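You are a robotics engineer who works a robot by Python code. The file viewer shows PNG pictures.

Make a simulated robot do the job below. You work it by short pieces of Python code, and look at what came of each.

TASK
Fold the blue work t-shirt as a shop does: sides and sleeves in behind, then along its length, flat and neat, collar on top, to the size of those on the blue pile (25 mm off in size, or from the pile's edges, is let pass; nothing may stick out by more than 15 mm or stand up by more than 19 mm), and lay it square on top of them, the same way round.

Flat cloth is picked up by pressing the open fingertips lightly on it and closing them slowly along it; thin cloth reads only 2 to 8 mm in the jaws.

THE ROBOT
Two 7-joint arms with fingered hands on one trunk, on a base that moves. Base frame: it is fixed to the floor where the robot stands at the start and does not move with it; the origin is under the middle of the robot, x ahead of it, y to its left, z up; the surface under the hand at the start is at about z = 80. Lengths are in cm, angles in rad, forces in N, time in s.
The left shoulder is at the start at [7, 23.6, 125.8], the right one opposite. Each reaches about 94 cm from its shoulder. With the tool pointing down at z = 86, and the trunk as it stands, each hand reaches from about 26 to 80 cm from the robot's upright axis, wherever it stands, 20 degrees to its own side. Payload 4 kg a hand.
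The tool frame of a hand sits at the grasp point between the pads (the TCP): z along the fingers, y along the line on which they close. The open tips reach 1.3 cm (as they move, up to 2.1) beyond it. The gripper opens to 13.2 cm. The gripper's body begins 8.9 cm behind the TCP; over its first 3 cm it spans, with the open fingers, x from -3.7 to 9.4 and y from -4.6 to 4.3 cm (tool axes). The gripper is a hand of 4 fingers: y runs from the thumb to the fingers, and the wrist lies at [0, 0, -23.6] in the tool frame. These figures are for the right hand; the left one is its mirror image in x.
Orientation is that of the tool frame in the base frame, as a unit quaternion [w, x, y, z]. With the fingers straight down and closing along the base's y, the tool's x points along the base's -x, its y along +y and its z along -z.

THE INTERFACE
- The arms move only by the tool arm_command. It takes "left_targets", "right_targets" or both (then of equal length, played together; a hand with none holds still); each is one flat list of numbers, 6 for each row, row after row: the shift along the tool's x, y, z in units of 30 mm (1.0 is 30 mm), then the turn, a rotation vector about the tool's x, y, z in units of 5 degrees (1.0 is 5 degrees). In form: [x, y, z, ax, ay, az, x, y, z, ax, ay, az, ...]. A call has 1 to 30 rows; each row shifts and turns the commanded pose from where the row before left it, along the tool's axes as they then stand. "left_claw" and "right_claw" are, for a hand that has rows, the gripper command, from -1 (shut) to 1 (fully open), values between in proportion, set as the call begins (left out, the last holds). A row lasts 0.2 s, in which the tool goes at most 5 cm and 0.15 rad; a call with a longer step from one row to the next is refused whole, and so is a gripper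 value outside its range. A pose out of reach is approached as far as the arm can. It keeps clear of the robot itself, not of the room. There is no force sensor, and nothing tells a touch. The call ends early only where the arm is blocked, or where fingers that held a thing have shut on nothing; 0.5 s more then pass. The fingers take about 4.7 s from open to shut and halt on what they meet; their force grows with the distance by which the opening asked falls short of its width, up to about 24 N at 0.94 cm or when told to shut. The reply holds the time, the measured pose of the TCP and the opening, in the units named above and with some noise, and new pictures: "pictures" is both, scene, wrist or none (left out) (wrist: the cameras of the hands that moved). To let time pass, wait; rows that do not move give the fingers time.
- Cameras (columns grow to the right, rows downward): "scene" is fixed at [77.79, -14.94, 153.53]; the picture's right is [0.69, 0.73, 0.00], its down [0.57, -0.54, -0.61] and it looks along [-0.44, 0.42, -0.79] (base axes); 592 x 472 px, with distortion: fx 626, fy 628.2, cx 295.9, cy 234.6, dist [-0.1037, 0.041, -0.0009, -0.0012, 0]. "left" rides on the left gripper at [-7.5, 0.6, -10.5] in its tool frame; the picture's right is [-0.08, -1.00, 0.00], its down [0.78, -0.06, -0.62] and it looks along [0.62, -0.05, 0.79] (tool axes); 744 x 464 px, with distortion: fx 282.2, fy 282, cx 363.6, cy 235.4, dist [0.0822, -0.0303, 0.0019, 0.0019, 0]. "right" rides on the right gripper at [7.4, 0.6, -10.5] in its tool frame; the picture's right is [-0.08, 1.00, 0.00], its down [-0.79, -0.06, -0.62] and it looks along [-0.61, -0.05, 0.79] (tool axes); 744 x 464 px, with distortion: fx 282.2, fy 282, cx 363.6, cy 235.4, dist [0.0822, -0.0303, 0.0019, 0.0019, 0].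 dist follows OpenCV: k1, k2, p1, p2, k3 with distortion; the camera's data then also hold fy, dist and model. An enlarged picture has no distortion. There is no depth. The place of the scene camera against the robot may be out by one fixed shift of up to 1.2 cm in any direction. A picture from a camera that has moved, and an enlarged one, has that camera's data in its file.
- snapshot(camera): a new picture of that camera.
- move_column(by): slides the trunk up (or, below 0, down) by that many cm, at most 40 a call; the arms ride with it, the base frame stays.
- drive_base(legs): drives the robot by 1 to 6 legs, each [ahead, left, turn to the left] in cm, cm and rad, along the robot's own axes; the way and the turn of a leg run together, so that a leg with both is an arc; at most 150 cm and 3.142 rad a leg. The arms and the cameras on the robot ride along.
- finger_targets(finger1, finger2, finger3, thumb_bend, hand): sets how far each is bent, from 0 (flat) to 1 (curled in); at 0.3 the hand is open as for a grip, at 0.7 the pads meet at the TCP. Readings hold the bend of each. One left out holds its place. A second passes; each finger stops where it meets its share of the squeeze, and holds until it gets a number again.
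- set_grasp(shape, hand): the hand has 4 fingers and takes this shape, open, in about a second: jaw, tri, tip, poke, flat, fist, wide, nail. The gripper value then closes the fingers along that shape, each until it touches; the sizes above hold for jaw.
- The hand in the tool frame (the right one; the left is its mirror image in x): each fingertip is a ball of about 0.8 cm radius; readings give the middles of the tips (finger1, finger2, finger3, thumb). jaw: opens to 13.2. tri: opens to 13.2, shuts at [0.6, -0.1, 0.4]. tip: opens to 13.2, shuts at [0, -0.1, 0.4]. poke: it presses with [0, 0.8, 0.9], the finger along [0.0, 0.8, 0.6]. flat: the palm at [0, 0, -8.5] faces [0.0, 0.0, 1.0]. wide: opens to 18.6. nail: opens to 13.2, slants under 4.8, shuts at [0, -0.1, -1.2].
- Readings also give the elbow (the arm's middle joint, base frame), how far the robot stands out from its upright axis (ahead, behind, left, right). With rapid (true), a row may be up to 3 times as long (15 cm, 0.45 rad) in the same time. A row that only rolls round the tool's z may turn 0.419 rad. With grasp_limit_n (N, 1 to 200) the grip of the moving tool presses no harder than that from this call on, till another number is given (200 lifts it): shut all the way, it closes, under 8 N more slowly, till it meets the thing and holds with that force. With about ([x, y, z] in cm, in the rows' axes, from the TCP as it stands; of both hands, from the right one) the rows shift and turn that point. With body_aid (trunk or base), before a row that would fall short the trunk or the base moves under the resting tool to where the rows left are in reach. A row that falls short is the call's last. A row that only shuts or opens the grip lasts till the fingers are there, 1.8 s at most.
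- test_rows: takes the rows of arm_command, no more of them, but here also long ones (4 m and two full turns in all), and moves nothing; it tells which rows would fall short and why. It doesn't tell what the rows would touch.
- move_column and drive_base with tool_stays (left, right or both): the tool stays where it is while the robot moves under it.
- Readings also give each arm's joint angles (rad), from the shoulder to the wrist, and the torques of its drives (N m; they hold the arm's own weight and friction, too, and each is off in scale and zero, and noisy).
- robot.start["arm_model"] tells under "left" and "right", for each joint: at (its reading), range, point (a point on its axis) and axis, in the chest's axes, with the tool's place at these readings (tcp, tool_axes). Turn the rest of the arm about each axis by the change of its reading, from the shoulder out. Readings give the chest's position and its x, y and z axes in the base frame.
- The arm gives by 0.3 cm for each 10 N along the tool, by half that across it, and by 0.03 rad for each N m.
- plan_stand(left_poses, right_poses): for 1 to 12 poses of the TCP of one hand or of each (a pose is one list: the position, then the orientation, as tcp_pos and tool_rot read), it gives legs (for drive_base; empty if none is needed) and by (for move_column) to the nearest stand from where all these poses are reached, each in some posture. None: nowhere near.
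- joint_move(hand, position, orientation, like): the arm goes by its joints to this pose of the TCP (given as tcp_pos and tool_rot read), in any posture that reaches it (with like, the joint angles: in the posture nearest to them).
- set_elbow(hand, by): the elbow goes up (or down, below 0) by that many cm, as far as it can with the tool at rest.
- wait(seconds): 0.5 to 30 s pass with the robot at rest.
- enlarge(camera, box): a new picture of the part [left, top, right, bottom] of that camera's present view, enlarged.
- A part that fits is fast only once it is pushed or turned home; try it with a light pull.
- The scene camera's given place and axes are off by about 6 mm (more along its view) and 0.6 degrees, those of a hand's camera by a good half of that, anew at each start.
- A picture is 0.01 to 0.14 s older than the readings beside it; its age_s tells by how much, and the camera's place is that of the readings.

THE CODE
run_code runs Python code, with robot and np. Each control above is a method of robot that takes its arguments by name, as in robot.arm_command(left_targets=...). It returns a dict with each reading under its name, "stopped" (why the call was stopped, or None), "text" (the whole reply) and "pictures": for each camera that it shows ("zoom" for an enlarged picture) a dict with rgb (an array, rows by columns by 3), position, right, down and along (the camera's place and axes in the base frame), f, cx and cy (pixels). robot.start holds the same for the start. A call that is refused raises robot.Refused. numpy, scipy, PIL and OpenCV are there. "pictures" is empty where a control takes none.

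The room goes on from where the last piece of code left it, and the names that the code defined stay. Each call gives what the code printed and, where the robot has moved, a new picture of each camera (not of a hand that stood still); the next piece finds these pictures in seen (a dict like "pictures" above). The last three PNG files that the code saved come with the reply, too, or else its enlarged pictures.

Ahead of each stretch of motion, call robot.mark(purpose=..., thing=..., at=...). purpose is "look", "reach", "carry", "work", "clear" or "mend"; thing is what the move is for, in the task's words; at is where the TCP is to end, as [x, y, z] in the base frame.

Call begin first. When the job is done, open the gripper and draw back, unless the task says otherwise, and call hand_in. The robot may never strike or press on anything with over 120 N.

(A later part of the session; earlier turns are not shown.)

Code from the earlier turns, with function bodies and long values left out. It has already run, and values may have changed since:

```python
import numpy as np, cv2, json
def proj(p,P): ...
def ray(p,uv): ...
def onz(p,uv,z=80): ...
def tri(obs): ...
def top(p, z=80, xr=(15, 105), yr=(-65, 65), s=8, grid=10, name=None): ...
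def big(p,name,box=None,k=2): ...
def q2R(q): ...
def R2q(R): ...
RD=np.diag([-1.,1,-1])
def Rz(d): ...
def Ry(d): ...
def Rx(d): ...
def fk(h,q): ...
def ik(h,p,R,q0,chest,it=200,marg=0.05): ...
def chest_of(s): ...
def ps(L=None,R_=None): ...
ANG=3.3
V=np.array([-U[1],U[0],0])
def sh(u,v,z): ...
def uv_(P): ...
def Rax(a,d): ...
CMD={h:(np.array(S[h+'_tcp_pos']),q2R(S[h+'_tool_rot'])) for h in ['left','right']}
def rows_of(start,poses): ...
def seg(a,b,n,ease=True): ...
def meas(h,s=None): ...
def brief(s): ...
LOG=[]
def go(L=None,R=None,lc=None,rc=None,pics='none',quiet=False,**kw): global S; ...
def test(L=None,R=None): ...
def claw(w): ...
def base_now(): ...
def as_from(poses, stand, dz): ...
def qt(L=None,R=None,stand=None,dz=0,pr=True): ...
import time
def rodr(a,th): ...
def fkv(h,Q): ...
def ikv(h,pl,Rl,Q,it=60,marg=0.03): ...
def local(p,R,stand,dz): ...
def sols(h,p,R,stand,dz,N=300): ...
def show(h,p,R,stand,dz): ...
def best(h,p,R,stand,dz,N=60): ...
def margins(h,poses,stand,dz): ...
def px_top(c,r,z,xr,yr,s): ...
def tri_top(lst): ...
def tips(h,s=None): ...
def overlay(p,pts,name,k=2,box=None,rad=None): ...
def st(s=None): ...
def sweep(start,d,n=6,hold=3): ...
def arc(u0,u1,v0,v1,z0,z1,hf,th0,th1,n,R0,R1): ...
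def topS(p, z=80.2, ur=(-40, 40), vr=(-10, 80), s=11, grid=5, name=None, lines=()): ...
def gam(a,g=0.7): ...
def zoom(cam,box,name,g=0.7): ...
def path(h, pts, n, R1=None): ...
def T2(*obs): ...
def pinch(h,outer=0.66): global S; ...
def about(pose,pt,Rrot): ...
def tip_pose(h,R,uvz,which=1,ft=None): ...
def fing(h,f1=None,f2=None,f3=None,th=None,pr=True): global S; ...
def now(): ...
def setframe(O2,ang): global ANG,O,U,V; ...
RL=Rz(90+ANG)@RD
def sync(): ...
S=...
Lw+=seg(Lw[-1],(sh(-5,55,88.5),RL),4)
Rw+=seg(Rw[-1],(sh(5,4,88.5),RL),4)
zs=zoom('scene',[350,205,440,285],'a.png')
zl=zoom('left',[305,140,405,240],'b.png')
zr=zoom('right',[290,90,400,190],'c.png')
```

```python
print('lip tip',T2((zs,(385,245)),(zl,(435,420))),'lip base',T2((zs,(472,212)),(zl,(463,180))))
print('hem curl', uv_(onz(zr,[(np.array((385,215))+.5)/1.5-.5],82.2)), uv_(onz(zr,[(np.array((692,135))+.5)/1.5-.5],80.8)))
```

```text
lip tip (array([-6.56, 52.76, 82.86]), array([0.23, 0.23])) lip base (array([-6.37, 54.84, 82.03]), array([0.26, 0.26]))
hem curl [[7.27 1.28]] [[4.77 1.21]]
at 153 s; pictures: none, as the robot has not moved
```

```python
robot.mark(purpose='work',thing='smooth the curled edges of the blue work t-shirt',at=[float(x) for x in sh(0,3.5,84)])
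RB=Rax(V,14)@RL
def sw(h,u0,u1,v,z,RB):
    a=tip_pose(h,RB,(u0,v,z+2.2),3); b=tip_pose(h,RB,(u0,v,z),3); c=tip_pose(h,RB,(u1,v,z),3); d=tip_pose(h,RB,(u1-0.5,v,z+3.5),3)
    return seg(CMD[h],a,4)+seg(a,b,2)+seg(b,c,8)+seg(c,d,3)
Lw=sw('left',-4.0,-9.8,53.4,83.1,RB); Rw=sw('right',9.8,2.8,3.3,82.5,RB)
if 'every row' in qt(Lw,Rw):
    r=go(Lw,Rw,pics='both',quiet=True); P37=r['pictures']
    topS(P37['scene'],ur=(-25,30),vr=(-5,80),s=12,name='a.png',lines=(-14,14),z=80.5)
    zr=zoom('right',[50,40,420,340],'b.png')
    zl=zoom('left',[330,100,620,340],'c.png')
now()
```

```text
(np.float64(21.12), np.float64(-9.32), np.float64(0.057295779513082325)) 0 every row is in reach
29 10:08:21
at 157 s; pictures: scene, right, left, a.png, b.png, c.png
```

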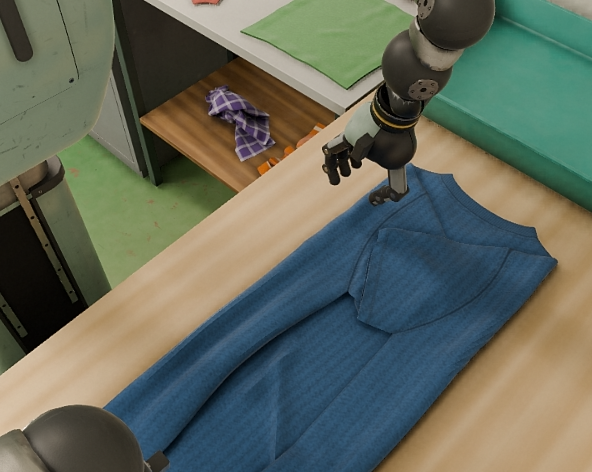

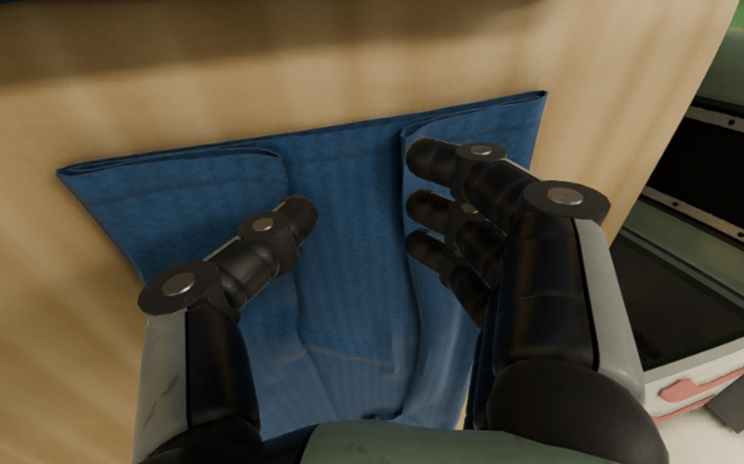

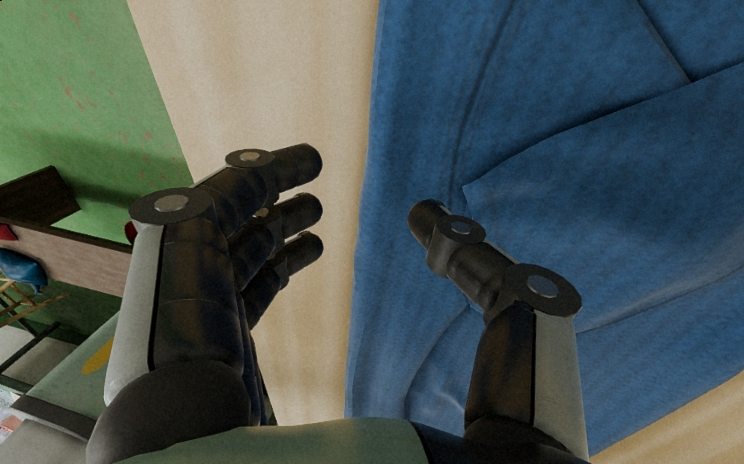

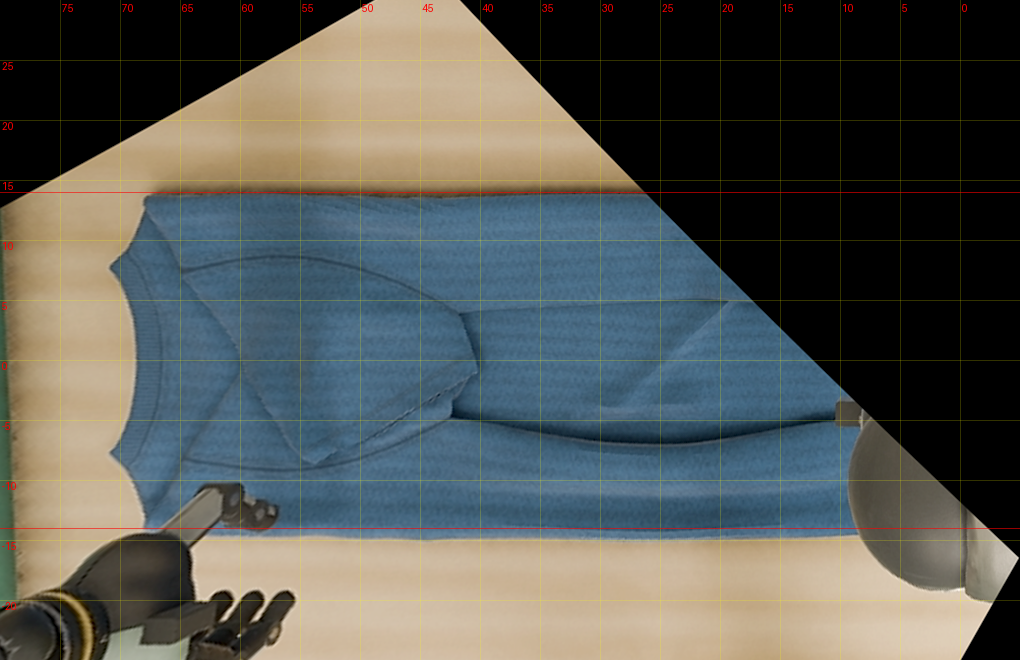

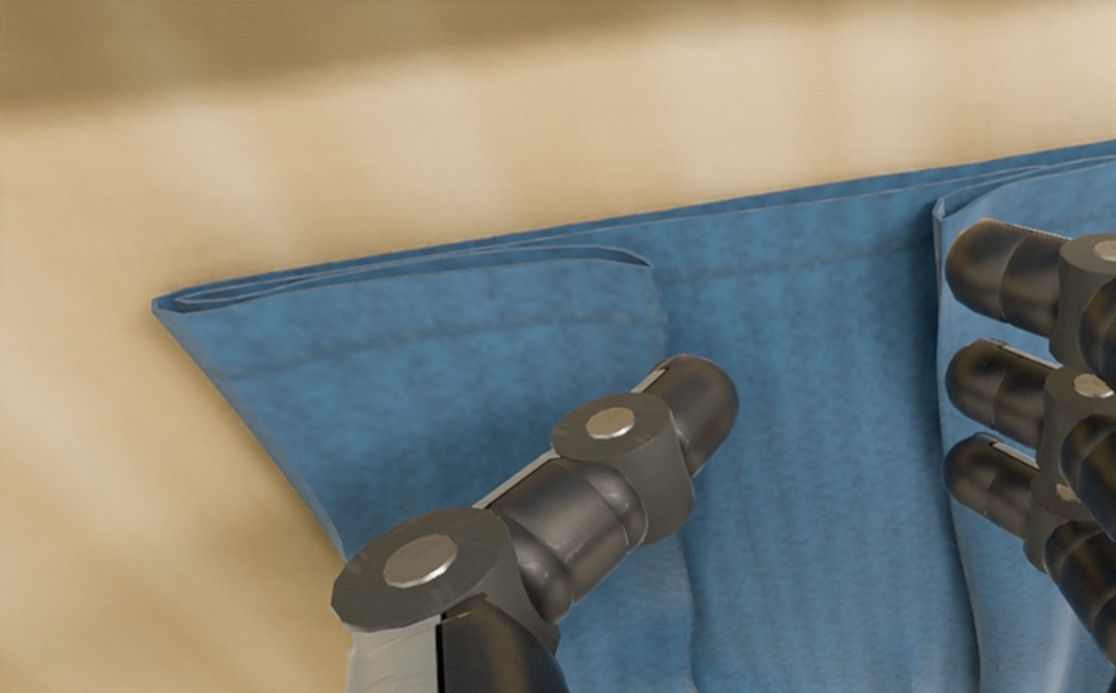

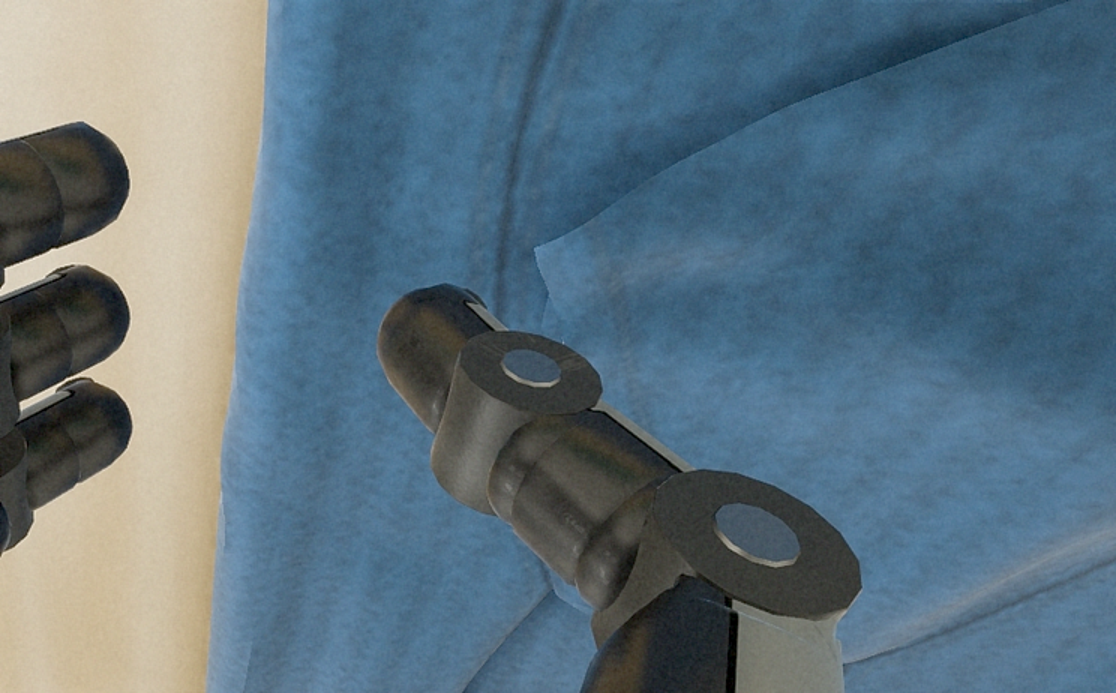

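```python
print(uv_(onz(P37['right'],[(57,171),(548,92)],80.5)))
R0_=Rz(ANG)@RD
def hemposes(u,vend=45):
    return [(sh(u,5,81.7),R0_),(sh(u,4,100),R0_),(sh(u,4,113),R0_),(sh(u,vend-34,114),R0_),(sh(u,vend-17,99),R0_),(sh(u,vend,83.5),R0_),(sh(u,vend+5,84),R0_)]
def segdist(a,b,c,d):
    t=np.linspace(0,1,12)[:,None]; P=a+(b-a)*t;Q=c+(d-c)*t; return np.linalg.norm(P[:,None]-Q[None],axis=2).min()
def chain(h,q):
    t,R,pts,_=fk(h,q); return [pts[1],pts[3],pts[4],pts[5],t-R[:,2]*9]
def both(LP,RP,stand,dz):
    out=[]
    for (pl,Rl),(pr,Rr) in zip(LP,RP):
        ml,ql,_=best('left',pl,Rl,stand,dz,N=30); mr,qr,_=best('right',pr,Rr,stand,dz,N=30)
        d=-1
        if ql is not None and qr is not None:
            A_=chain('left',ql);B_=chain('right',qr); d=min(segdist(A_[i],A_[i+1],B_[j],B_[j+1]) for i in range(4) for j in range(4))
        out.append((ml,mr,d))
    return np.array(out)
t0=time.time()
for st_ in [(21,-9,0),(12,-7,0),(10,-3,0),(12,-7,-15),(8,-2,-15),(8,-2,-30)]:
    for dz in [4,12,19]:
        o=both(hemposes(10.3),hemposes(-10.5),st_,dz); print(st_,dz,'L',o[:,0],'R',o[:,1],'d',np.round(o[:,2]))
print(time.time()-t0)
```

```text
[[ 13.19   1.19]
 [-14.22   1.01]]
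(21, -9, 0) 4 L [0.31 0.36 0.37 0.46 0.34 0.41 0.38] R [ 0.22 -1.   -1.    0.06  0.   -1.   -1.  ] d [14. -1. -1. 17. 15. -1. -1.]
(21, -9, 0) 12 L [0.32 0.34 0.37 0.5  0.37 0.49 0.49] R [ 0.36 -1.   -1.    0.02 -1.   -1.   -1.  ] d [16. -1. -1. 16. -1. -1. -1.]
(21, -9, 0) 19 L [0.33 0.32 0.36 0.41 0.4  0.35 0.4 ] R [ 0.45  0.13 -1.    0.05  0.02 -1.   -1.  ] d [17. 14. -1. 15. 21. -1. -1.]
(12, -7, 0) 4 L [0.25 0.27 0.25 0.42 0.36 0.42 0.36] R [ 0.32  0.07  0.07  0.21  0.14 -1.   -1.  ] d [16. 17. 16. 16. 18. -1. -1.]
(12, -7, 0) 12 L [0.17 0.25 0.26 0.43 0.4  0.5  0.49] R [ 0.41  0.16  0.04  0.18  0.13 -1.   -1.  ] d [15. 17. 17. 17. 18. -1. -1.]
(12, -7, 0) 19 L [0.15 0.23 0.26 0.41 0.4  0.44 0.44] R [ 0.49  0.28  0.08  0.21  0.13 -1.   -1.  ] d [15. 16. 17. 17. 17. -1. -1.]
(10, -3, 0) 4 L [0.07 0.12 0.08 0.29 0.37 0.4  0.4 ] R [ 0.36  0.07  0.07  0.18  0.26 -1.   -1.  ] d [16. 16. 15. 15. 18. -1. -1.]
(10, -3, 0) 12 L [0.07 0.11 0.12 0.31 0.41 0.49 0.49] R [ 0.44  0.16  0.05  0.15  0.23 -1.   -1.  ] d [16. 16. 16. 17. 18. -1. -1.]
(10, -3, 0) 19 L [-1.    0.06  0.12  0.31  0.41  0.55  0.49] R [ 0.52  0.29  0.09  0.18  0.23 -1.   -1.  ] d [-1. 16. 16. 17. 17. -1. -1.]
(12, -7, -15) 4 L [0.44 0.41 0.39 0.27 0.29 0.33 0.38] R [ 0.41  0.27  0.27  0.4  -1.   -1.   -1.  ] d [18. 19. 17. 17. -1. -1. -1.]
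(12, -7, -15) 12 L [0.48 0.4  0.41 0.33 0.31 0.55 0.48] R [ 0.41  0.35  0.25  0.37 -1.   -1.   -1.  ] d [18. 19. 19. 19. -1. -1. -1.]
(12, -7, -15) 19 L [0.48 0.42 0.4  0.38 0.39 0.47 0.48] R [ 0.47  0.43  0.28  0.34 -1.   -1.   -1.  ] d [18. 18. 19. 20. -1. -1. -1.]
(8, -2, -15) 4 L [0.41 0.39 0.34 0.31 0.29 0.33 0.33] R [ 0.43  0.33  0.34  0.39  0.05 -1.   -1.  ] d [17. 18. 16. 16. 19. -1. -1.]
(8, -2, -15) 12 L [0.36 0.37 0.39 0.35 0.38 0.49 0.54] R [ 0.45  0.41  0.32  0.4   0.04 -1.   -1.  ] d [17. 17. 17. 18. 18. -1. -1.]
(8, -2, -15) 19 L [0.13 0.41 0.35 0.27 0.41 0.58 0.49] R [ 0.49  0.43  0.35  0.42  0.05 -1.   -1.  ] d [17. 17. 18. 19. 18. -1. -1.]
(8, -2, -30) 4 L [0.43 0.34 0.31 0.27 0.19 0.39 0.44] R [ 0.34  0.4   0.45  0.31 -1.   -1.   -1.  ] d [19. 20. 17. 18. -1. -1. -1.]
(8, -2, -30) 12 L [0.5  0.38 0.34 0.3  0.29 0.62 0.55] R [ 0.34  0.36  0.42  0.26 -1.   -1.   -1.  ] d [19. 20. 19. 19. -1. -1. -1.]
(8, -2, -30) 19 L [0.54 0.43 0.37 0.26 0.39 0.62 0.56] R [ 0.35  0.36  0.38  0.24  0.   -1.   -1.  ] d [19. 19. 20. 20. 21. -1. -1.]
9.35394811630249
at 157 s; pictures: none, as the robot has not moved
```

```python
def yrange(h,x,stand,dz,z=83,R=None,ys=np.arange(-40,56,4),th=0.07):
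    R=R0_ if R is None else R
    m=np.array([best(h,np.array([x,y,z]),R,stand,dz,N=16)[0] for y in ys]); ok=ys[m>th]
    return (int(ok.min()),int(ok.max())) if len(ok) else None
t0=time.time()
for st_ in [(12,-7,0),(12,-7,15),(12,-7,30),(6,0,0),(6,0,15),(6,0,30),(0,7,0),(0,7,15),(18,-8,15),(18,-8,30)]:
    for dz in [0,10]:
        print(st_,dz,'Lfar',yrange('left',64.5,st_,dz),'Rnear',yrange('right',43.7,st_,dz),'| Lnear',yrange('left',43.7,st_,dz),'Rfar',yrange('right',64.5,st_,dz))
print(time.time()-t0)
```

```text
(12, -7, 0) 0 Lfar (-20, 52) Rnear (-40, 8) | Lnear (-24, 48) Rfar (-40, 4)
(12, -7, 0) 10 Lfar (-16, 52) Rnear (-40, 8) | Lnear (-24, 44) Rfar (-40, 4)
(12, -7, 15) 0 Lfar (-8, 52) Rnear (-12, 20) | Lnear (-12, 52) Rfar (-40, 16)
(12, -7, 15) 10 Lfar (-4, 44) Rnear (-40, 20) | Lnear (-20, 52) Rfar (-40, 12)
(12, -7, 30) 0 Lfar (8, 40) Rnear (-4, 28) | Lnear (-4, 52) Rfar (-40, 28)
(12, -7, 30) 10 Lfar (12, 32) Rnear (-40, 28) | Lnear (-8, 48) Rfar (-40, 28)
(6, 0, 0) 0 Lfar (-8, 52) Rnear (-40, 16) | Lnear (-16, 52) Rfar (-40, 8)
(6, 0, 0) 10 Lfar (-8, 52) Rnear (-40, 16) | Lnear (-16, 52) Rfar (-40, 8)
(6, 0, 15) 0 Lfar (8, 48) Rnear (-40, 28) | Lnear (-8, 52) Rfar (-40, 20)
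(6, 0, 15) 10 Lfar (8, 44) Rnear (-40, 24) | Lnear (-8, 52) Rfar (-40, 16)
(6, 0, 30) 0 Lfar (44, 44) Rnear (-40, 36) | Lnear (4, 52) Rfar (-40, 32)
(6, 0, 30) 10 Lfar None Rnear (-40, 36) | Lnear (-4, 52) Rfar (-40, 32)
(0, 7, 0) 0 Lfar (4, 52) Rnear (-40, 24) | Lnear (-8, 52) Rfar (-40, 8)
(0, 7, 0) 10 Lfar (8, 52) Rnear (-40, 24) | Lnear (-8, 52) Rfar (-36, 4)
(0, 7, 15) 0 Lfar (24, 40) Rnear (-40, 32) | Lnear (4, 52) Rfar (-40, 24)
(0, 7, 15) 10 Lfar None Rnear (-40, 32) | Lnear (4, 52) Rfar (-40, 20)
(18, -8, 15) 0 Lfar (-12, 52) Rnear (-8, 16) | Lnear (-12, 48) Rfar (-40, 16)
(18, -8, 15) 10 Lfar (-12, 52) Rnear (-40, 20) | Lnear (-24, 44) Rfar (-40, 16)
(18, -8, 30) 0 Lfar (0, 48) Rnear (0, 24) | Lnear (-4, 52) Rfar (-40, 28)
(18, -8, 30) 10 Lfar (0, 44) Rnear (-40, 24) | Lnear (-20, 52) Rfar (-40, 24)
63.016050815582275
at 157 s; pictures: none, as the robot has not moved
```

```python
def W(x,y,z,R): return (np.array([x,y,z],float),R)
def pair(pts,R=None,xl=64.3,xr=44.1):
    R=R0_ if R is None else R
    return [W(xl-0.026*(y+15),y,z,R) for y,z in pts],[W(xr-0.026*(y+15),y,z,R) for y,z in pts]
A1=pair([(-14,81.7),(-17,100),(-19,114),(-8,114),(4,103)])
for st_ in [(14,-8,-5),(13,-9,-5),(12,-8,-8)]:
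    for dz in [12,16]:
        o=both(*A1,st_,dz); print(st_,dz,'L',o[:,0],'R',o[:,1],'d',np.round(o[:,2]))
A2=pair([(4,103),(14,92),(22,83.5),(27,84)])
for st_ in [(13,-9,22),(13,-9,28),(8,-2,18),(5,1,15)]:
    for dz in [6,12]:
        o=both(*A2,st_,dz); print(st_,dz,'L',o[:,0],'R',o[:,1],'d',np.round(o[:,2]))
YE=Rz(3.3)@np.array([0,1.,0]); RE=Rz(93.3)@RD
def tl(t): return Rax(YE,t)@RE
for bx in [-10,-16,-22]:
    for dz in [0,10,18]:
        E=[(23,79,-60),(23,80.5,-60),(16,80,-60),(28,100,-45),(36,119,-30)]
        o=both([W(x,10,z,tl(t)) for x,z,t in E],[W(x,-10,z,tl(t)) for x,z,t in E],(bx,0,3),dz); print('edge',bx,dz,'L',o[:,0],'R',o[:,1],'d',np.round(o[:,2]))
```

```text
(14, -8, -5) 12 L [0.39 0.36 0.33 0.38 0.38] R [0.4  0.17 0.03 0.25 0.11] d [17. 17. 17. 18. 18.]
(14, -8, -5) 16 L [0.38 0.36 0.33 0.43 0.4 ] R [0.43 0.24 0.04 0.26 0.1 ] d [17. 16. 17. 18. 18.]
(13, -9, -5) 12 L [0.41 0.39 0.35 0.42 0.38] R [0.42 0.22 0.08 0.3  0.09] d [17. 17. 17. 18. 18.]
(13, -9, -5) 16 L [0.39 0.36 0.35 0.43 0.37] R [0.43 0.28 0.09 0.3  0.09] d [17. 17. 17. 18. 18.]
(12, -8, -8) 12 L [0.44 0.39 0.38 0.35 0.34] R [0.42 0.27 0.13 0.33 0.08] d [17. 17. 17. 18. 18.]
(12, -8, -8) 16 L [0.42 0.39 0.38 0.41 0.31] R [0.45 0.33 0.14 0.34 0.08] d [17. 17. 17. 18. 18.]
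(13, -9, 22) 6 L [0.29 0.42 0.43 0.41] R [ 0.28  0.26  0.11 -1.  ] d [14. 13. 18. -1.]
(13, -9, 22) 12 L [0.31 0.41 0.45 0.42] R [ 0.32  0.26  0.09 -1.  ] d [14. 13. 10. -1.]
(13, -9, 28) 6 L [0.19 0.35 0.43 0.39] R [0.21 0.35 0.19 0.07] d [12. 11. 10.  8.]
(13, -9, 28) 12 L [0.17 0.34 0.39 0.34] R [0.26 0.35 0.18 0.04] d [12. 11.  9.  9.]
(8, -2, 18) 6 L [0.16 0.35 0.42 0.43] R [0.24 0.35 0.22 0.1 ] d [13. 13. 11. 10.]
(8, -2, 18) 12 L [0.14 0.32 0.4  0.4 ] R [0.29 0.36 0.22 0.09] d [12. 12. 10. 10.]
(5, 1, 15) 6 L [0.06 0.3  0.34 0.4 ] R [0.28 0.43 0.26 0.14] d [11. 12. 10. 10.]
(5, 1, 15) 12 L [0.05 0.27 0.34 0.41] R [0.32 0.42 0.24 0.12] d [11. 11.  9.  9.]
edge -10 0 L [ 0.   -1.   -1.   -1.    0.25] R [-1.   -1.   -1.   -1.    0.15] d [-1. -1. -1. -1. 20.]
edge -10 10 L [ 0.1   0.07 -1.    0.04  0.16] R [ 0.05  0.05 -1.   -1.    0.05] d [19. 20. -1. -1. 20.]
edge -10 18 L [0.14 0.12 0.05 0.22 0.16] R [0.1  0.07 0.04 0.17 0.05] d [20. 17. 16. 20. 18.]
edge -16 0 L [ 0.13  0.13 -1.    0.01  0.33] R [ 0.11  0.11 -1.   -1.    0.32] d [20. 20. -1. -1. 20.]
edge -16 10 L [0.22 0.2  0.08 0.17 0.35] R [0.15 0.17 0.04 0.07 0.24] d [16. 17. 20. 20. 20.]
edge -16 18 L [0.23 0.25 0.15 0.34 0.35] R [0.15 0.29 0.09 0.27 0.24] d [20. 20. 12. 20. 19.]
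edge -22 0 L [0.3  0.28 0.12 0.18 0.39] R [0.22 0.26 0.07 0.06 0.36] d [20. 20. 20. 15. 20.]
edge -22 10 L [0.27 0.23 0.15 0.3  0.39] R [0.27 0.29 0.14 0.19 0.41] d [20. 20. 19. 20. 20.]
edge -22 18 L [0.37 0.43 0.24 0.46 0.39] R [0.42 0.36 0.1  0.38 0.37] d [20. 20. 20. 20. 20.]
at 157 s; pictures: none, as the robot has not moved
```

```python
print(now())
print(S.keys())
print(S['text'][:3000])
```

```text
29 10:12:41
None
dict_keys(['stopped', 'text', 'time_s', 'left_tcp_pos', 'left_tool_rot', 'left_width', 'left_shape', 'left_bend', 'left_fingertips', 'left_joint angles', 'left_joint torques', 'left_elbow', 'right_tcp_pos', 'right_tool_rot', 'right_width', 'right_shape', 'right_bend', 'right_fingertips', 'right_joint angles', 'right_joint torques', 'right_elbow', "left joints allow a turn about the tool's z of", "right joints allow a turn about the tool's z of", 'trunk travel left (down, up)', 'robot x, y, heading', 'stands out', 'chest position', 'chest axes', 'pictures'])
time_s: 157.3
left_tcp_pos: [40.07, 33.11, 87.61]
left_tool_rot: [0.089, 0.711, -0.693, -0.084]
left_width: 3.98
left_shape: jaw
left_bend: [0.58, 0.58, 0.58, 0.58]
left_fingertips: [[-2.33, 2.83, 0.53], [0.03, 2.79, 0.58], [2.3, 2.84, 0.45], [-0.02, -2.94, 0.33]]
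left_joint angles: [1.358, 1.681, -1.862, 2.351, -1.379, -0.18, -0.895]
left_joint torques: [6.41, 3.72, 4.63, 3.21, -0.69, 0.25, -0.01]
left_elbow: [27.01, 49.41, 129.1]
right_tcp_pos: [54.11, -16.71, 86.93]
right_tool_rot: [0.087, 0.712, -0.692, -0.085]
right_width: 4.03
right_shape: jaw
right_bend: [0.58, 0.58, 0.58, 0.58]
right_fingertips: [[2.32, 2.78, 0.48], [0.08, 2.81, 0.54], [-2.33, 2.78, 0.45], [0.04, -2.98, 0.29]]
right_joint angles: [1.548, 0.387, -1.965, 2.042, -1.21, 0.045, 0.024]
right_joint torques: [16.78, -1.67, 7.95, 2.4, -0.02, 0.34, 0.0]
right_elbow: [61.29, -42.99, 127.81]
left joints allow a turn about the tool's z of: [2.094, -3.84]
right joints allow a turn about the tool's z of: [2.967, -3.142]
trunk travel left (down, up): [-77.7, 16.3]
robot x, y, heading: [21.12, -9.32, -0.001]
stands out: [47.0, 29.0, 66.0, 41.0]
chest position: [21.4, -8.87, 129.74]
chest axes: [[1.0, 0.0008, -0.0024], [-0.0008, 1.0, -0.0014], [0.0024, 0.0014, 1.0]]
at 157 s; pictures: none, as the robot has not moved
```

```python
r=robot.snapshot(camera='scene'); ps_=r['pictures']['scene']
from PIL import Image
topS(ps_,z=80.5,ur=(-35,45),vr=(-15,85),s=10,name='cur_top.png')
Image.fromarray(ps_['rgb']).resize((1184,944),Image.LANCZOS).save('cur_scene.png')
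```

```text
at 157 s; pictures: cur_top.png, cur_scene.png
```

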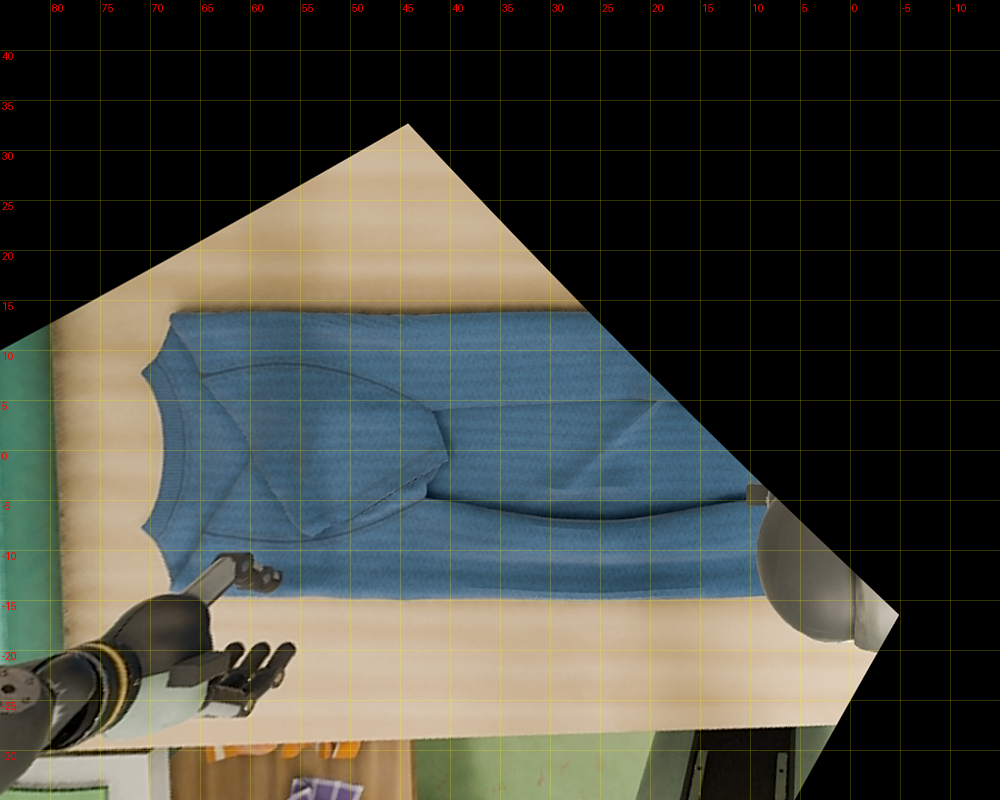

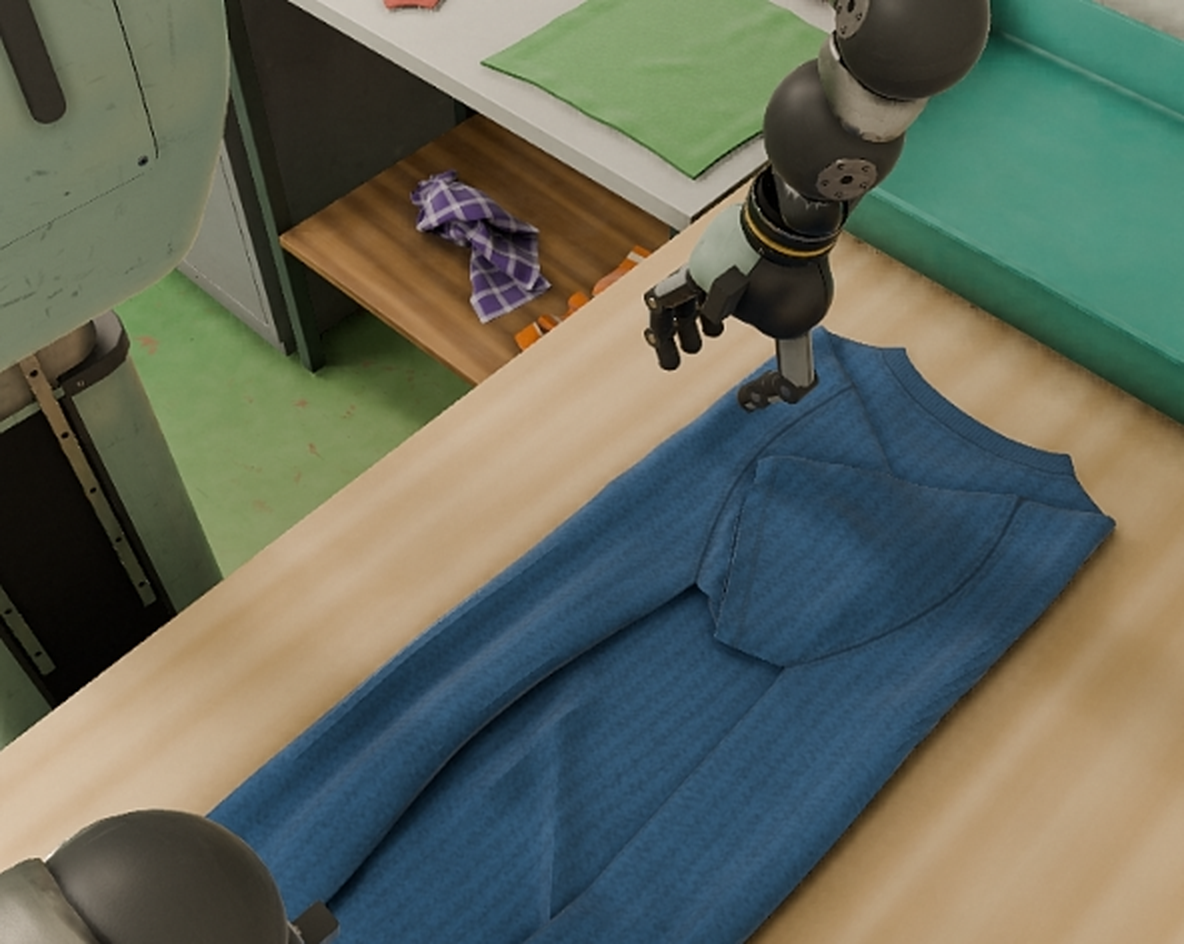

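```python
def ride(pose,stand,dz):
    b=base_now(); Rr=Rz(stand[2]-np.degrees(b[2]))
    return (Rr@(pose[0]-np.array([b[0],b[1],0]))+np.array([stand[0],stand[1],dz]),Rr@pose[1])
for stand,dz in [((12,-8,-8),9),((13,-9,-5),9)]:
    L0=ride(CMD['left'],stand,dz); Rr0=ride(CMD['right'],stand,dz)
    print(L0[0],Rr0[0])
    Lg=(sh(9.6,5.9,87),R0_); Rg=(sh(-10.6,5.9,87),R0_)
    L=seg(L0,Lg,18); R=seg(Rr0,Rg,18)
    L2=[(sh(9.6,5.9,z),R0_) for z in [84,81.5,85,89,93,97,101,105,109,113]]; R2=[(sh(-10.6,5.9,z),R0_) for z in [84,81.5,85,89,93,97,101,105,109,113]]
    qt(L+L2,R+R2,stand,dz)
    print(np.round(both(L[::3]+L2[::3],R[::3]+R2[::3],stand,dz+4),2).T)
```

```text
[36.78 31.25 96.63] [ 43.63 -19.88  96.  ]
(12, -8, -8) 9 every row is in reach
[[ 0.12  0.18  0.29  0.39  0.4   0.43  0.45  0.44  0.39  0.43]
 [ 0.4   0.43  0.32  0.44  0.42  0.42  0.42  0.41  0.3   0.2 ]
 [46.48 42.33 32.91 23.87 17.37 16.43 16.82 17.08 17.37 17.69]]
[35.69 31.49 96.63] [ 45.21 -19.21  96.  ]
(13, -9, -5) 9 every row is in reach
[[ 0.16  0.17  0.28  0.34  0.29  0.44  0.42  0.42  0.39  0.39]
 [ 0.41  0.43  0.44  0.4   0.41  0.38  0.41  0.39  0.26  0.16]
 [46.47 42.15 32.52 23.16 17.13 16.03 16.62 16.76 17.2  17.38]]
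at 157 s; pictures: scene
```

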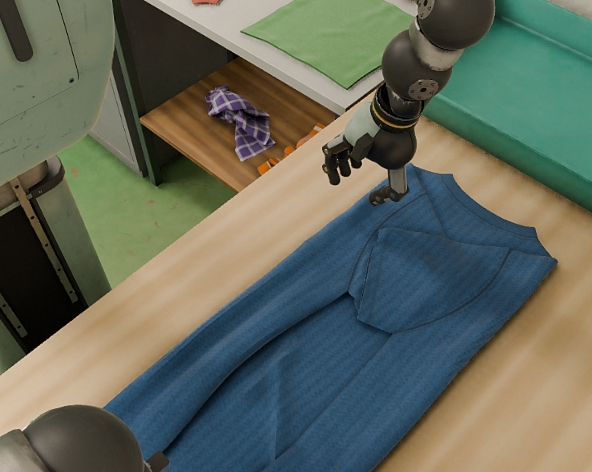

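```python
def leg_to(stand):
    b=base_now(); th=np.radians(stand[2])-b[2]
    d=Rz(-np.degrees(b[2]))[:2,:2]@(np.array(stand[:2])-b[:2])
    # arc: displacement = M(th) @ leg
    if abs(th)<1e-6: l=d
    else:
        M=np.array([[np.sin(th),-(1-np.cos(th))],[1-np.cos(th),np.sin(th)]])/th; l=np.linalg.solve(M,d)
    return [float(l[0]),float(l[1]),float(th)]
robot.mark(purpose='reach',thing='hem of the blue work t-shirt',at=[float(x) for x in sh(9.6,5.9,81.7)])
S=robot.move_column(by=9); LOG.append(S)
lg=leg_to((12,-8,-8)); print(lg)
S=robot.drive_base(legs=[lg]); LOG.append(S); sync(); brief(S)
Lg=(sh(9.6,5.9,87),R0_); Rg=(sh(-10.6,5.9,87),R0_)
L=seg(CMD['left'],Lg,18); R=seg(CMD['right'],Rg,18)
t=qt(L,R)
if 'every row' in t:
    go(L,R,lc=claw(2.6),rc=claw(2.6))
```

```text
[-9.197564736019391, 0.6765520877391887, -0.13862634015954636]
t 160.7 stopped None base [12.1, -7.88, -0.137] chest z 138.68
  left [36.37 31.4  96.55] err [0. 0. 0.] rot err [0. 0. 0.] w 3.98 bend [0.58, 0.58, 0.58, 0.58]
     q [1.368, 1.679, -1.873, 2.349, -1.379, -0.18, -0.894] tq [6.71, 2.77, 4.62, 3.04, -0.74, 0.23, 0.08] elb [25.81, 49.31, 138.0]
  right [ 43.48 -19.86  95.98] err [0. 0. 0.] rot err [0. 0. 0.] w 4.03 bend [0.58, 0.58, 0.58, 0.58]
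     q [1.55, 0.387, -1.965, 2.042, -1.21, 0.047, 0.024] tq [16.65, -2.16, 7.64, 2.45, 0.15, 0.3, 0.02] elb [47.22, -46.91, 136.8]
(np.float64(12.1), np.float64(-7.88), np.float64(-7.849521793292279)) 0 every row is in reach
t 165.4 stopped None base [12.13, -7.88, -0.137] chest z 138.7
  left [ 64.18 -13.88  86.99] err [ 0.04  0.01 -0.01] rot err [-0.2  0.2 -0.2] w 2.72 bend [0.62, 0.62, 0.62, 0.62]
     q [1.386, 0.091, -1.972, 1.264, -1.115, -0.054, -1.785] tq [29.85, -2.67, 5.81, 0.97, -0.02, 0.09, 0.0] elb [55.92, 10.31, 131.11]
  right [ 44.05 -14.44  86.95] err [ 0.1  -0.02 -0.05] rot err [0.1 0.3 0.1] w 2.52 bend [0.62, 0.62, 0.62, 0.62]
     q [1.265, 0.218, -1.95, 1.92, -1.248, -0.428, 1.524] tq [16.38, -3.08, 7.94, 4.52, -0.05, 0.07, 0.09] elb [47.39, -41.1, 127.21]
at 165 s; pictures: scene, right, left
```

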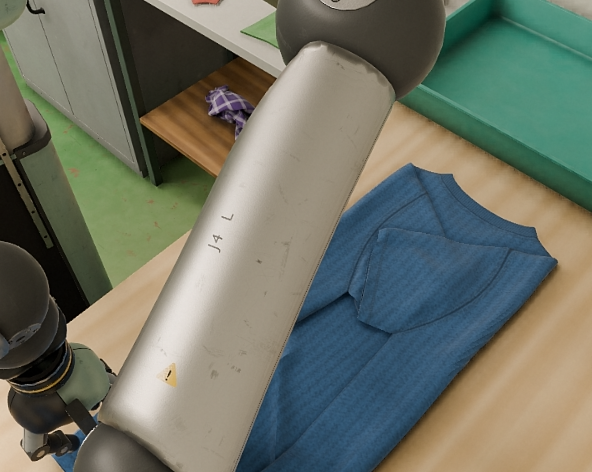

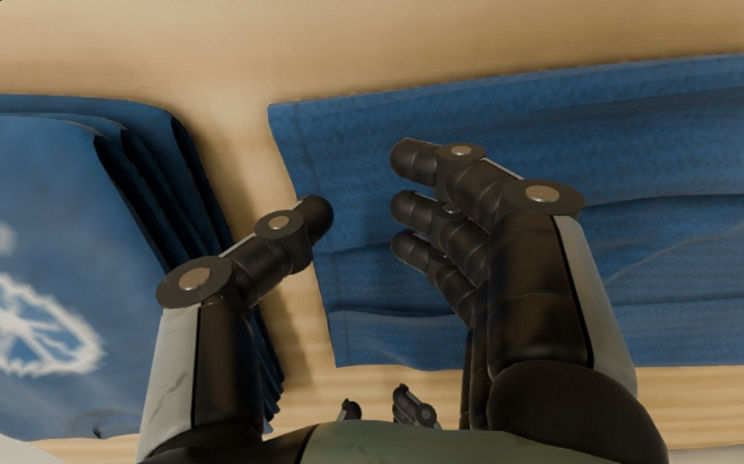

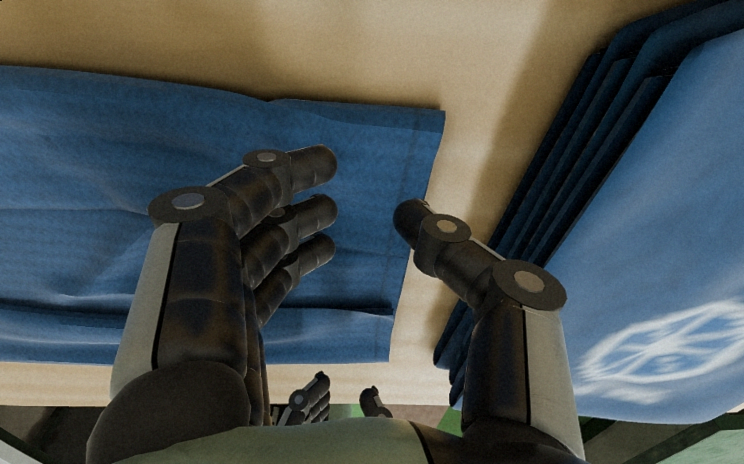

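```python
pl=seen['left']; pr_=seen['right']
a=topS(pl,z=80.3,ur=(-20,20),vr=(-10,25),s=22,grid=1*5)
b=topS(pr_,z=80.3,ur=(-20,20),vr=(-10,25),s=22,grid=1*5)
Image.fromarray(np.hstack([a,b])).save('hem.png')
zl=zoom('left',[240,60,520,400],'zl.png'); zr=zoom('right',[230,70,510,410],'zr.png')
```

```text
at 165 s; pictures: hem.png, zl.png, zr.png
```

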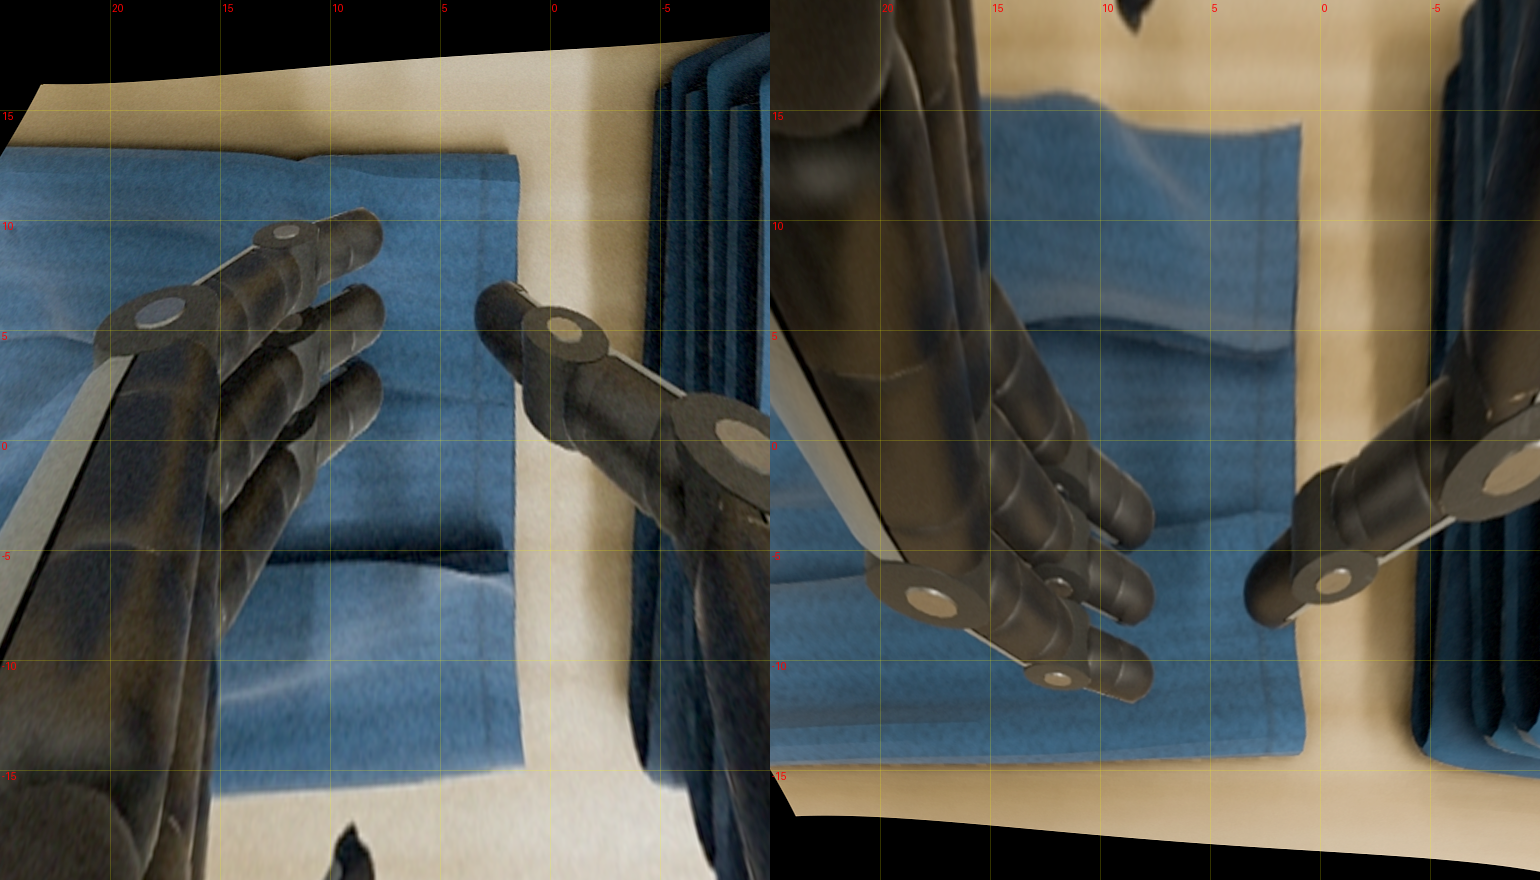

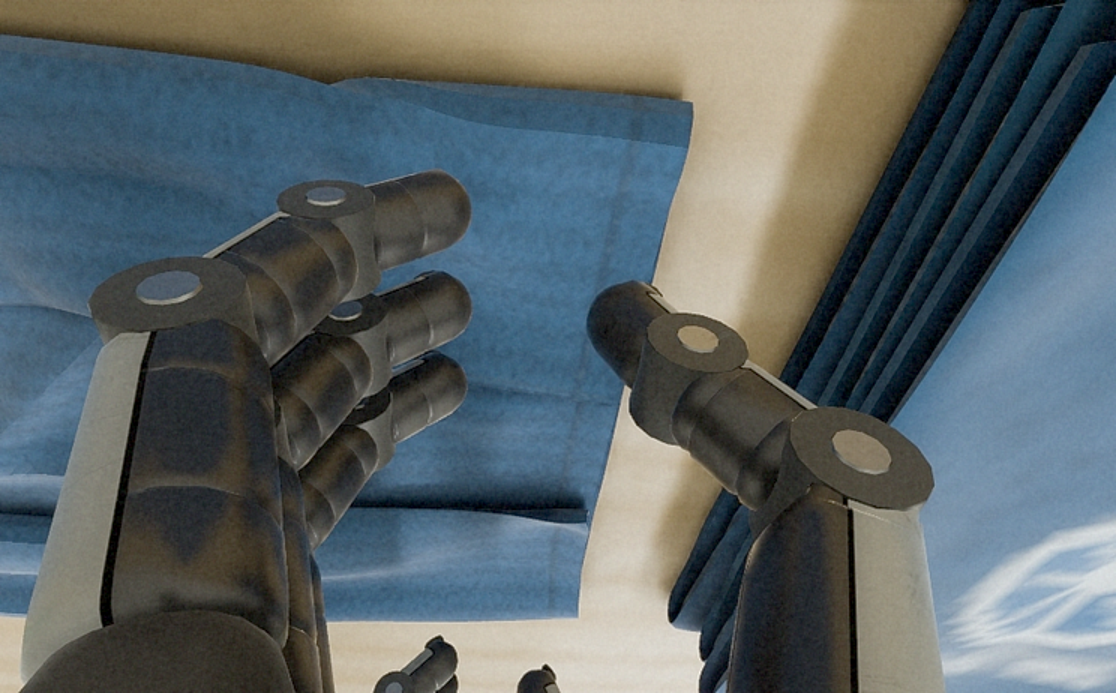

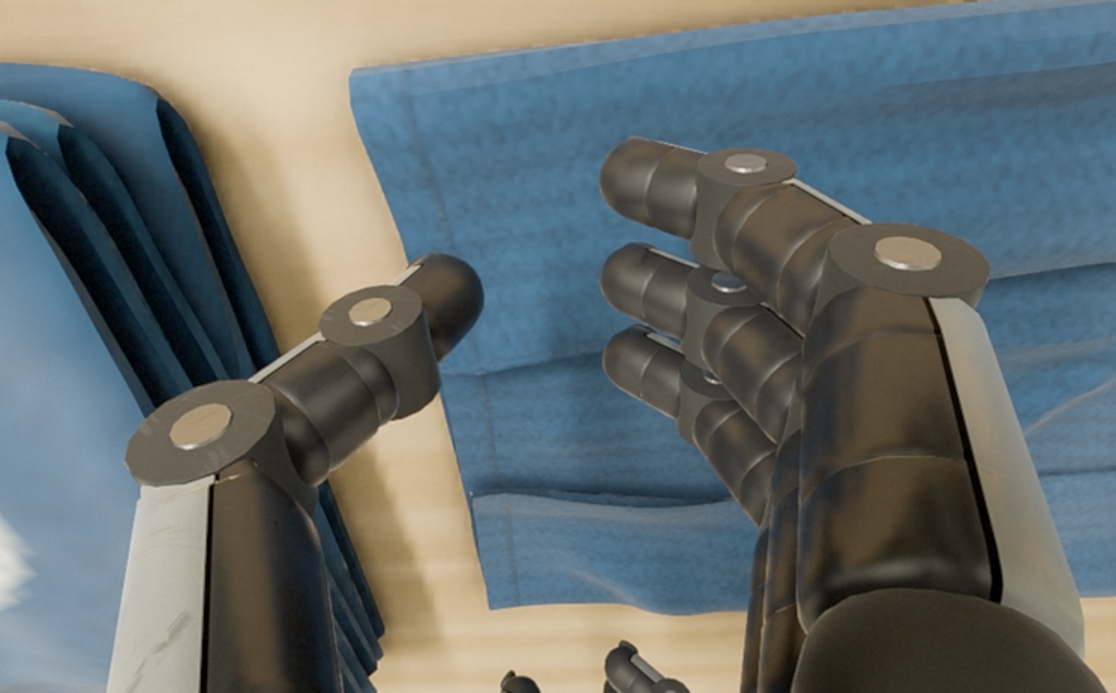

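```python
fing('left',0.69,0.69,0.69,0.51); fing('right',0.69,0.69,0.69,0.51)
tl_=S['left_fingertips'][3][1]; tr_=S['right_fingertips'][3][1]
vL=2.15-tl_; vR=1.65-tr_; print(vL,vR)
L=seg(CMD['left'],(sh(9.6,vL,81.6),R0_),6); R=seg(CMD['right'],(sh(-10.6,vR,81.85),R0_),6)
go(L,R); st()
```

```text
left t 166.2 [0.69, 0.69, 0.69, 0.51] [[-2.32, 0.99, 0.51], [-0.03, 0.99, 0.52], [2.3, 1.02, 0.47], [-0.04, -4.07, 0.36]] None
right t 167.1 [0.69, 0.69, 0.68, 0.51] [[2.3, 0.99, 0.59], [0.0, 0.94, 0.6], [-2.32, 1.01, 0.64], [-0.07, -3.93, 0.43]] None
6.220000000000001 5.58
t 168.8 stopped None base [12.13, -7.88, -0.137] chest z 138.7
  left [ 64.2  -13.59  81.68] err [ 0.07 -0.02  0.08] rot err [-0.1  0.1 -0.2] w 4.05 bend [0.69, 0.69, 0.69, 0.51]
     q [1.293, 0.045, -2.03, 1.119, -1.03, -0.056, -1.861] tq [26.92, -3.06, 4.44, 0.58, 0.16, -0.03, 0.0] elb [54.8, 8.9, 127.79]
  right [ 44.07 -14.75  81.97] err [ 0.11 -0.01  0.12] rot err [0.1 0.2 0.1] w 4.03 bend [0.69, 0.69, 0.69, 0.51]
     q [1.18, 0.216, -2.0, 1.796, -1.145, -0.483, 1.393] tq [14.13, -2.56, 6.1, 4.08, 0.06, 0.23, 0.01] elb [46.17, -40.87, 124.3]
left cmd z 81.60 z 81.68 tips z [81.19 81.16 81.2  81.33] ft [ 0.87  0.48  0.99  0.52  0.85  0.48 -4.07  0.36] w 4.05 tq [26.92, -3.06, 4.44, 0.58, 0.16, -0.03, 0.0]
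right cmd z 81.85 z 81.97 tips z [81.51 81.49 81.5  81.56] ft [ 0.89  0.47  1.06  0.48  1.07  0.46 -4.14  0.4 ] w 4.03 tq [14.13, -2.56, 6.1, 4.08, 0.06, 0.23, 0.01]
at 169 s; pictures: scene, right, left
```

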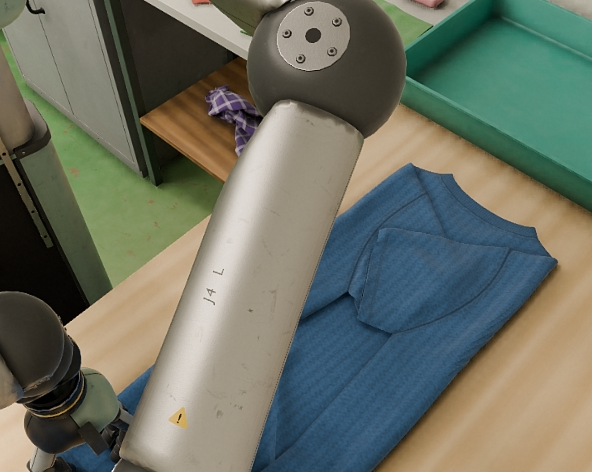

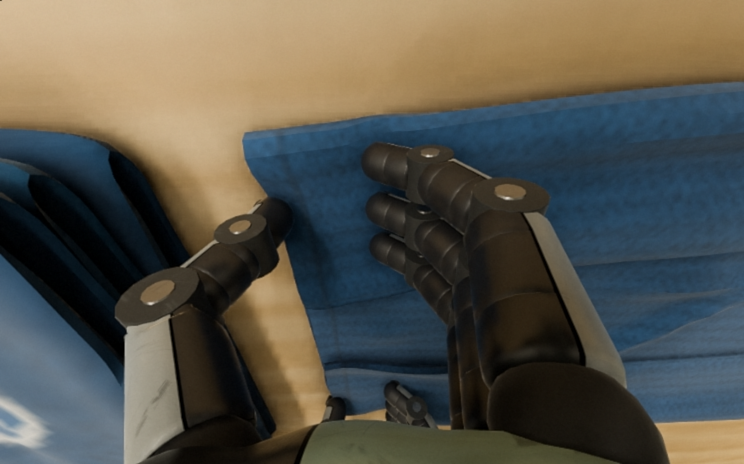

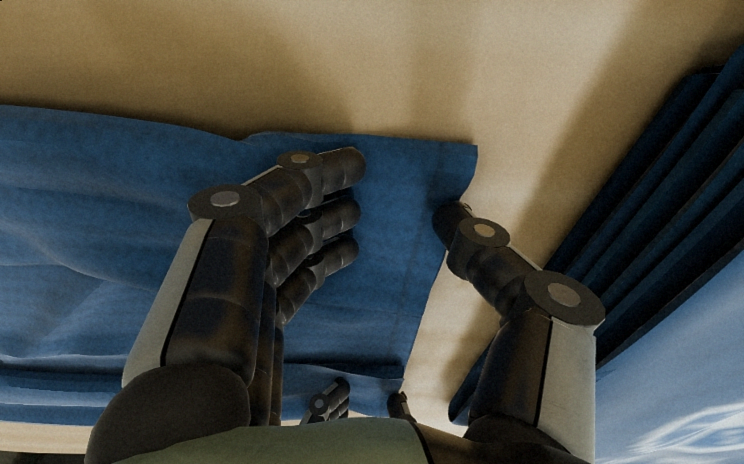

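```python
zl=zoom('left',[310,120,520,290],'zl.png',0.6); zr=zoom('right',[220,110,430,280],'zr.png',0.6)
```

```text
at 169 s; pictures: zl.png, zr.png
```

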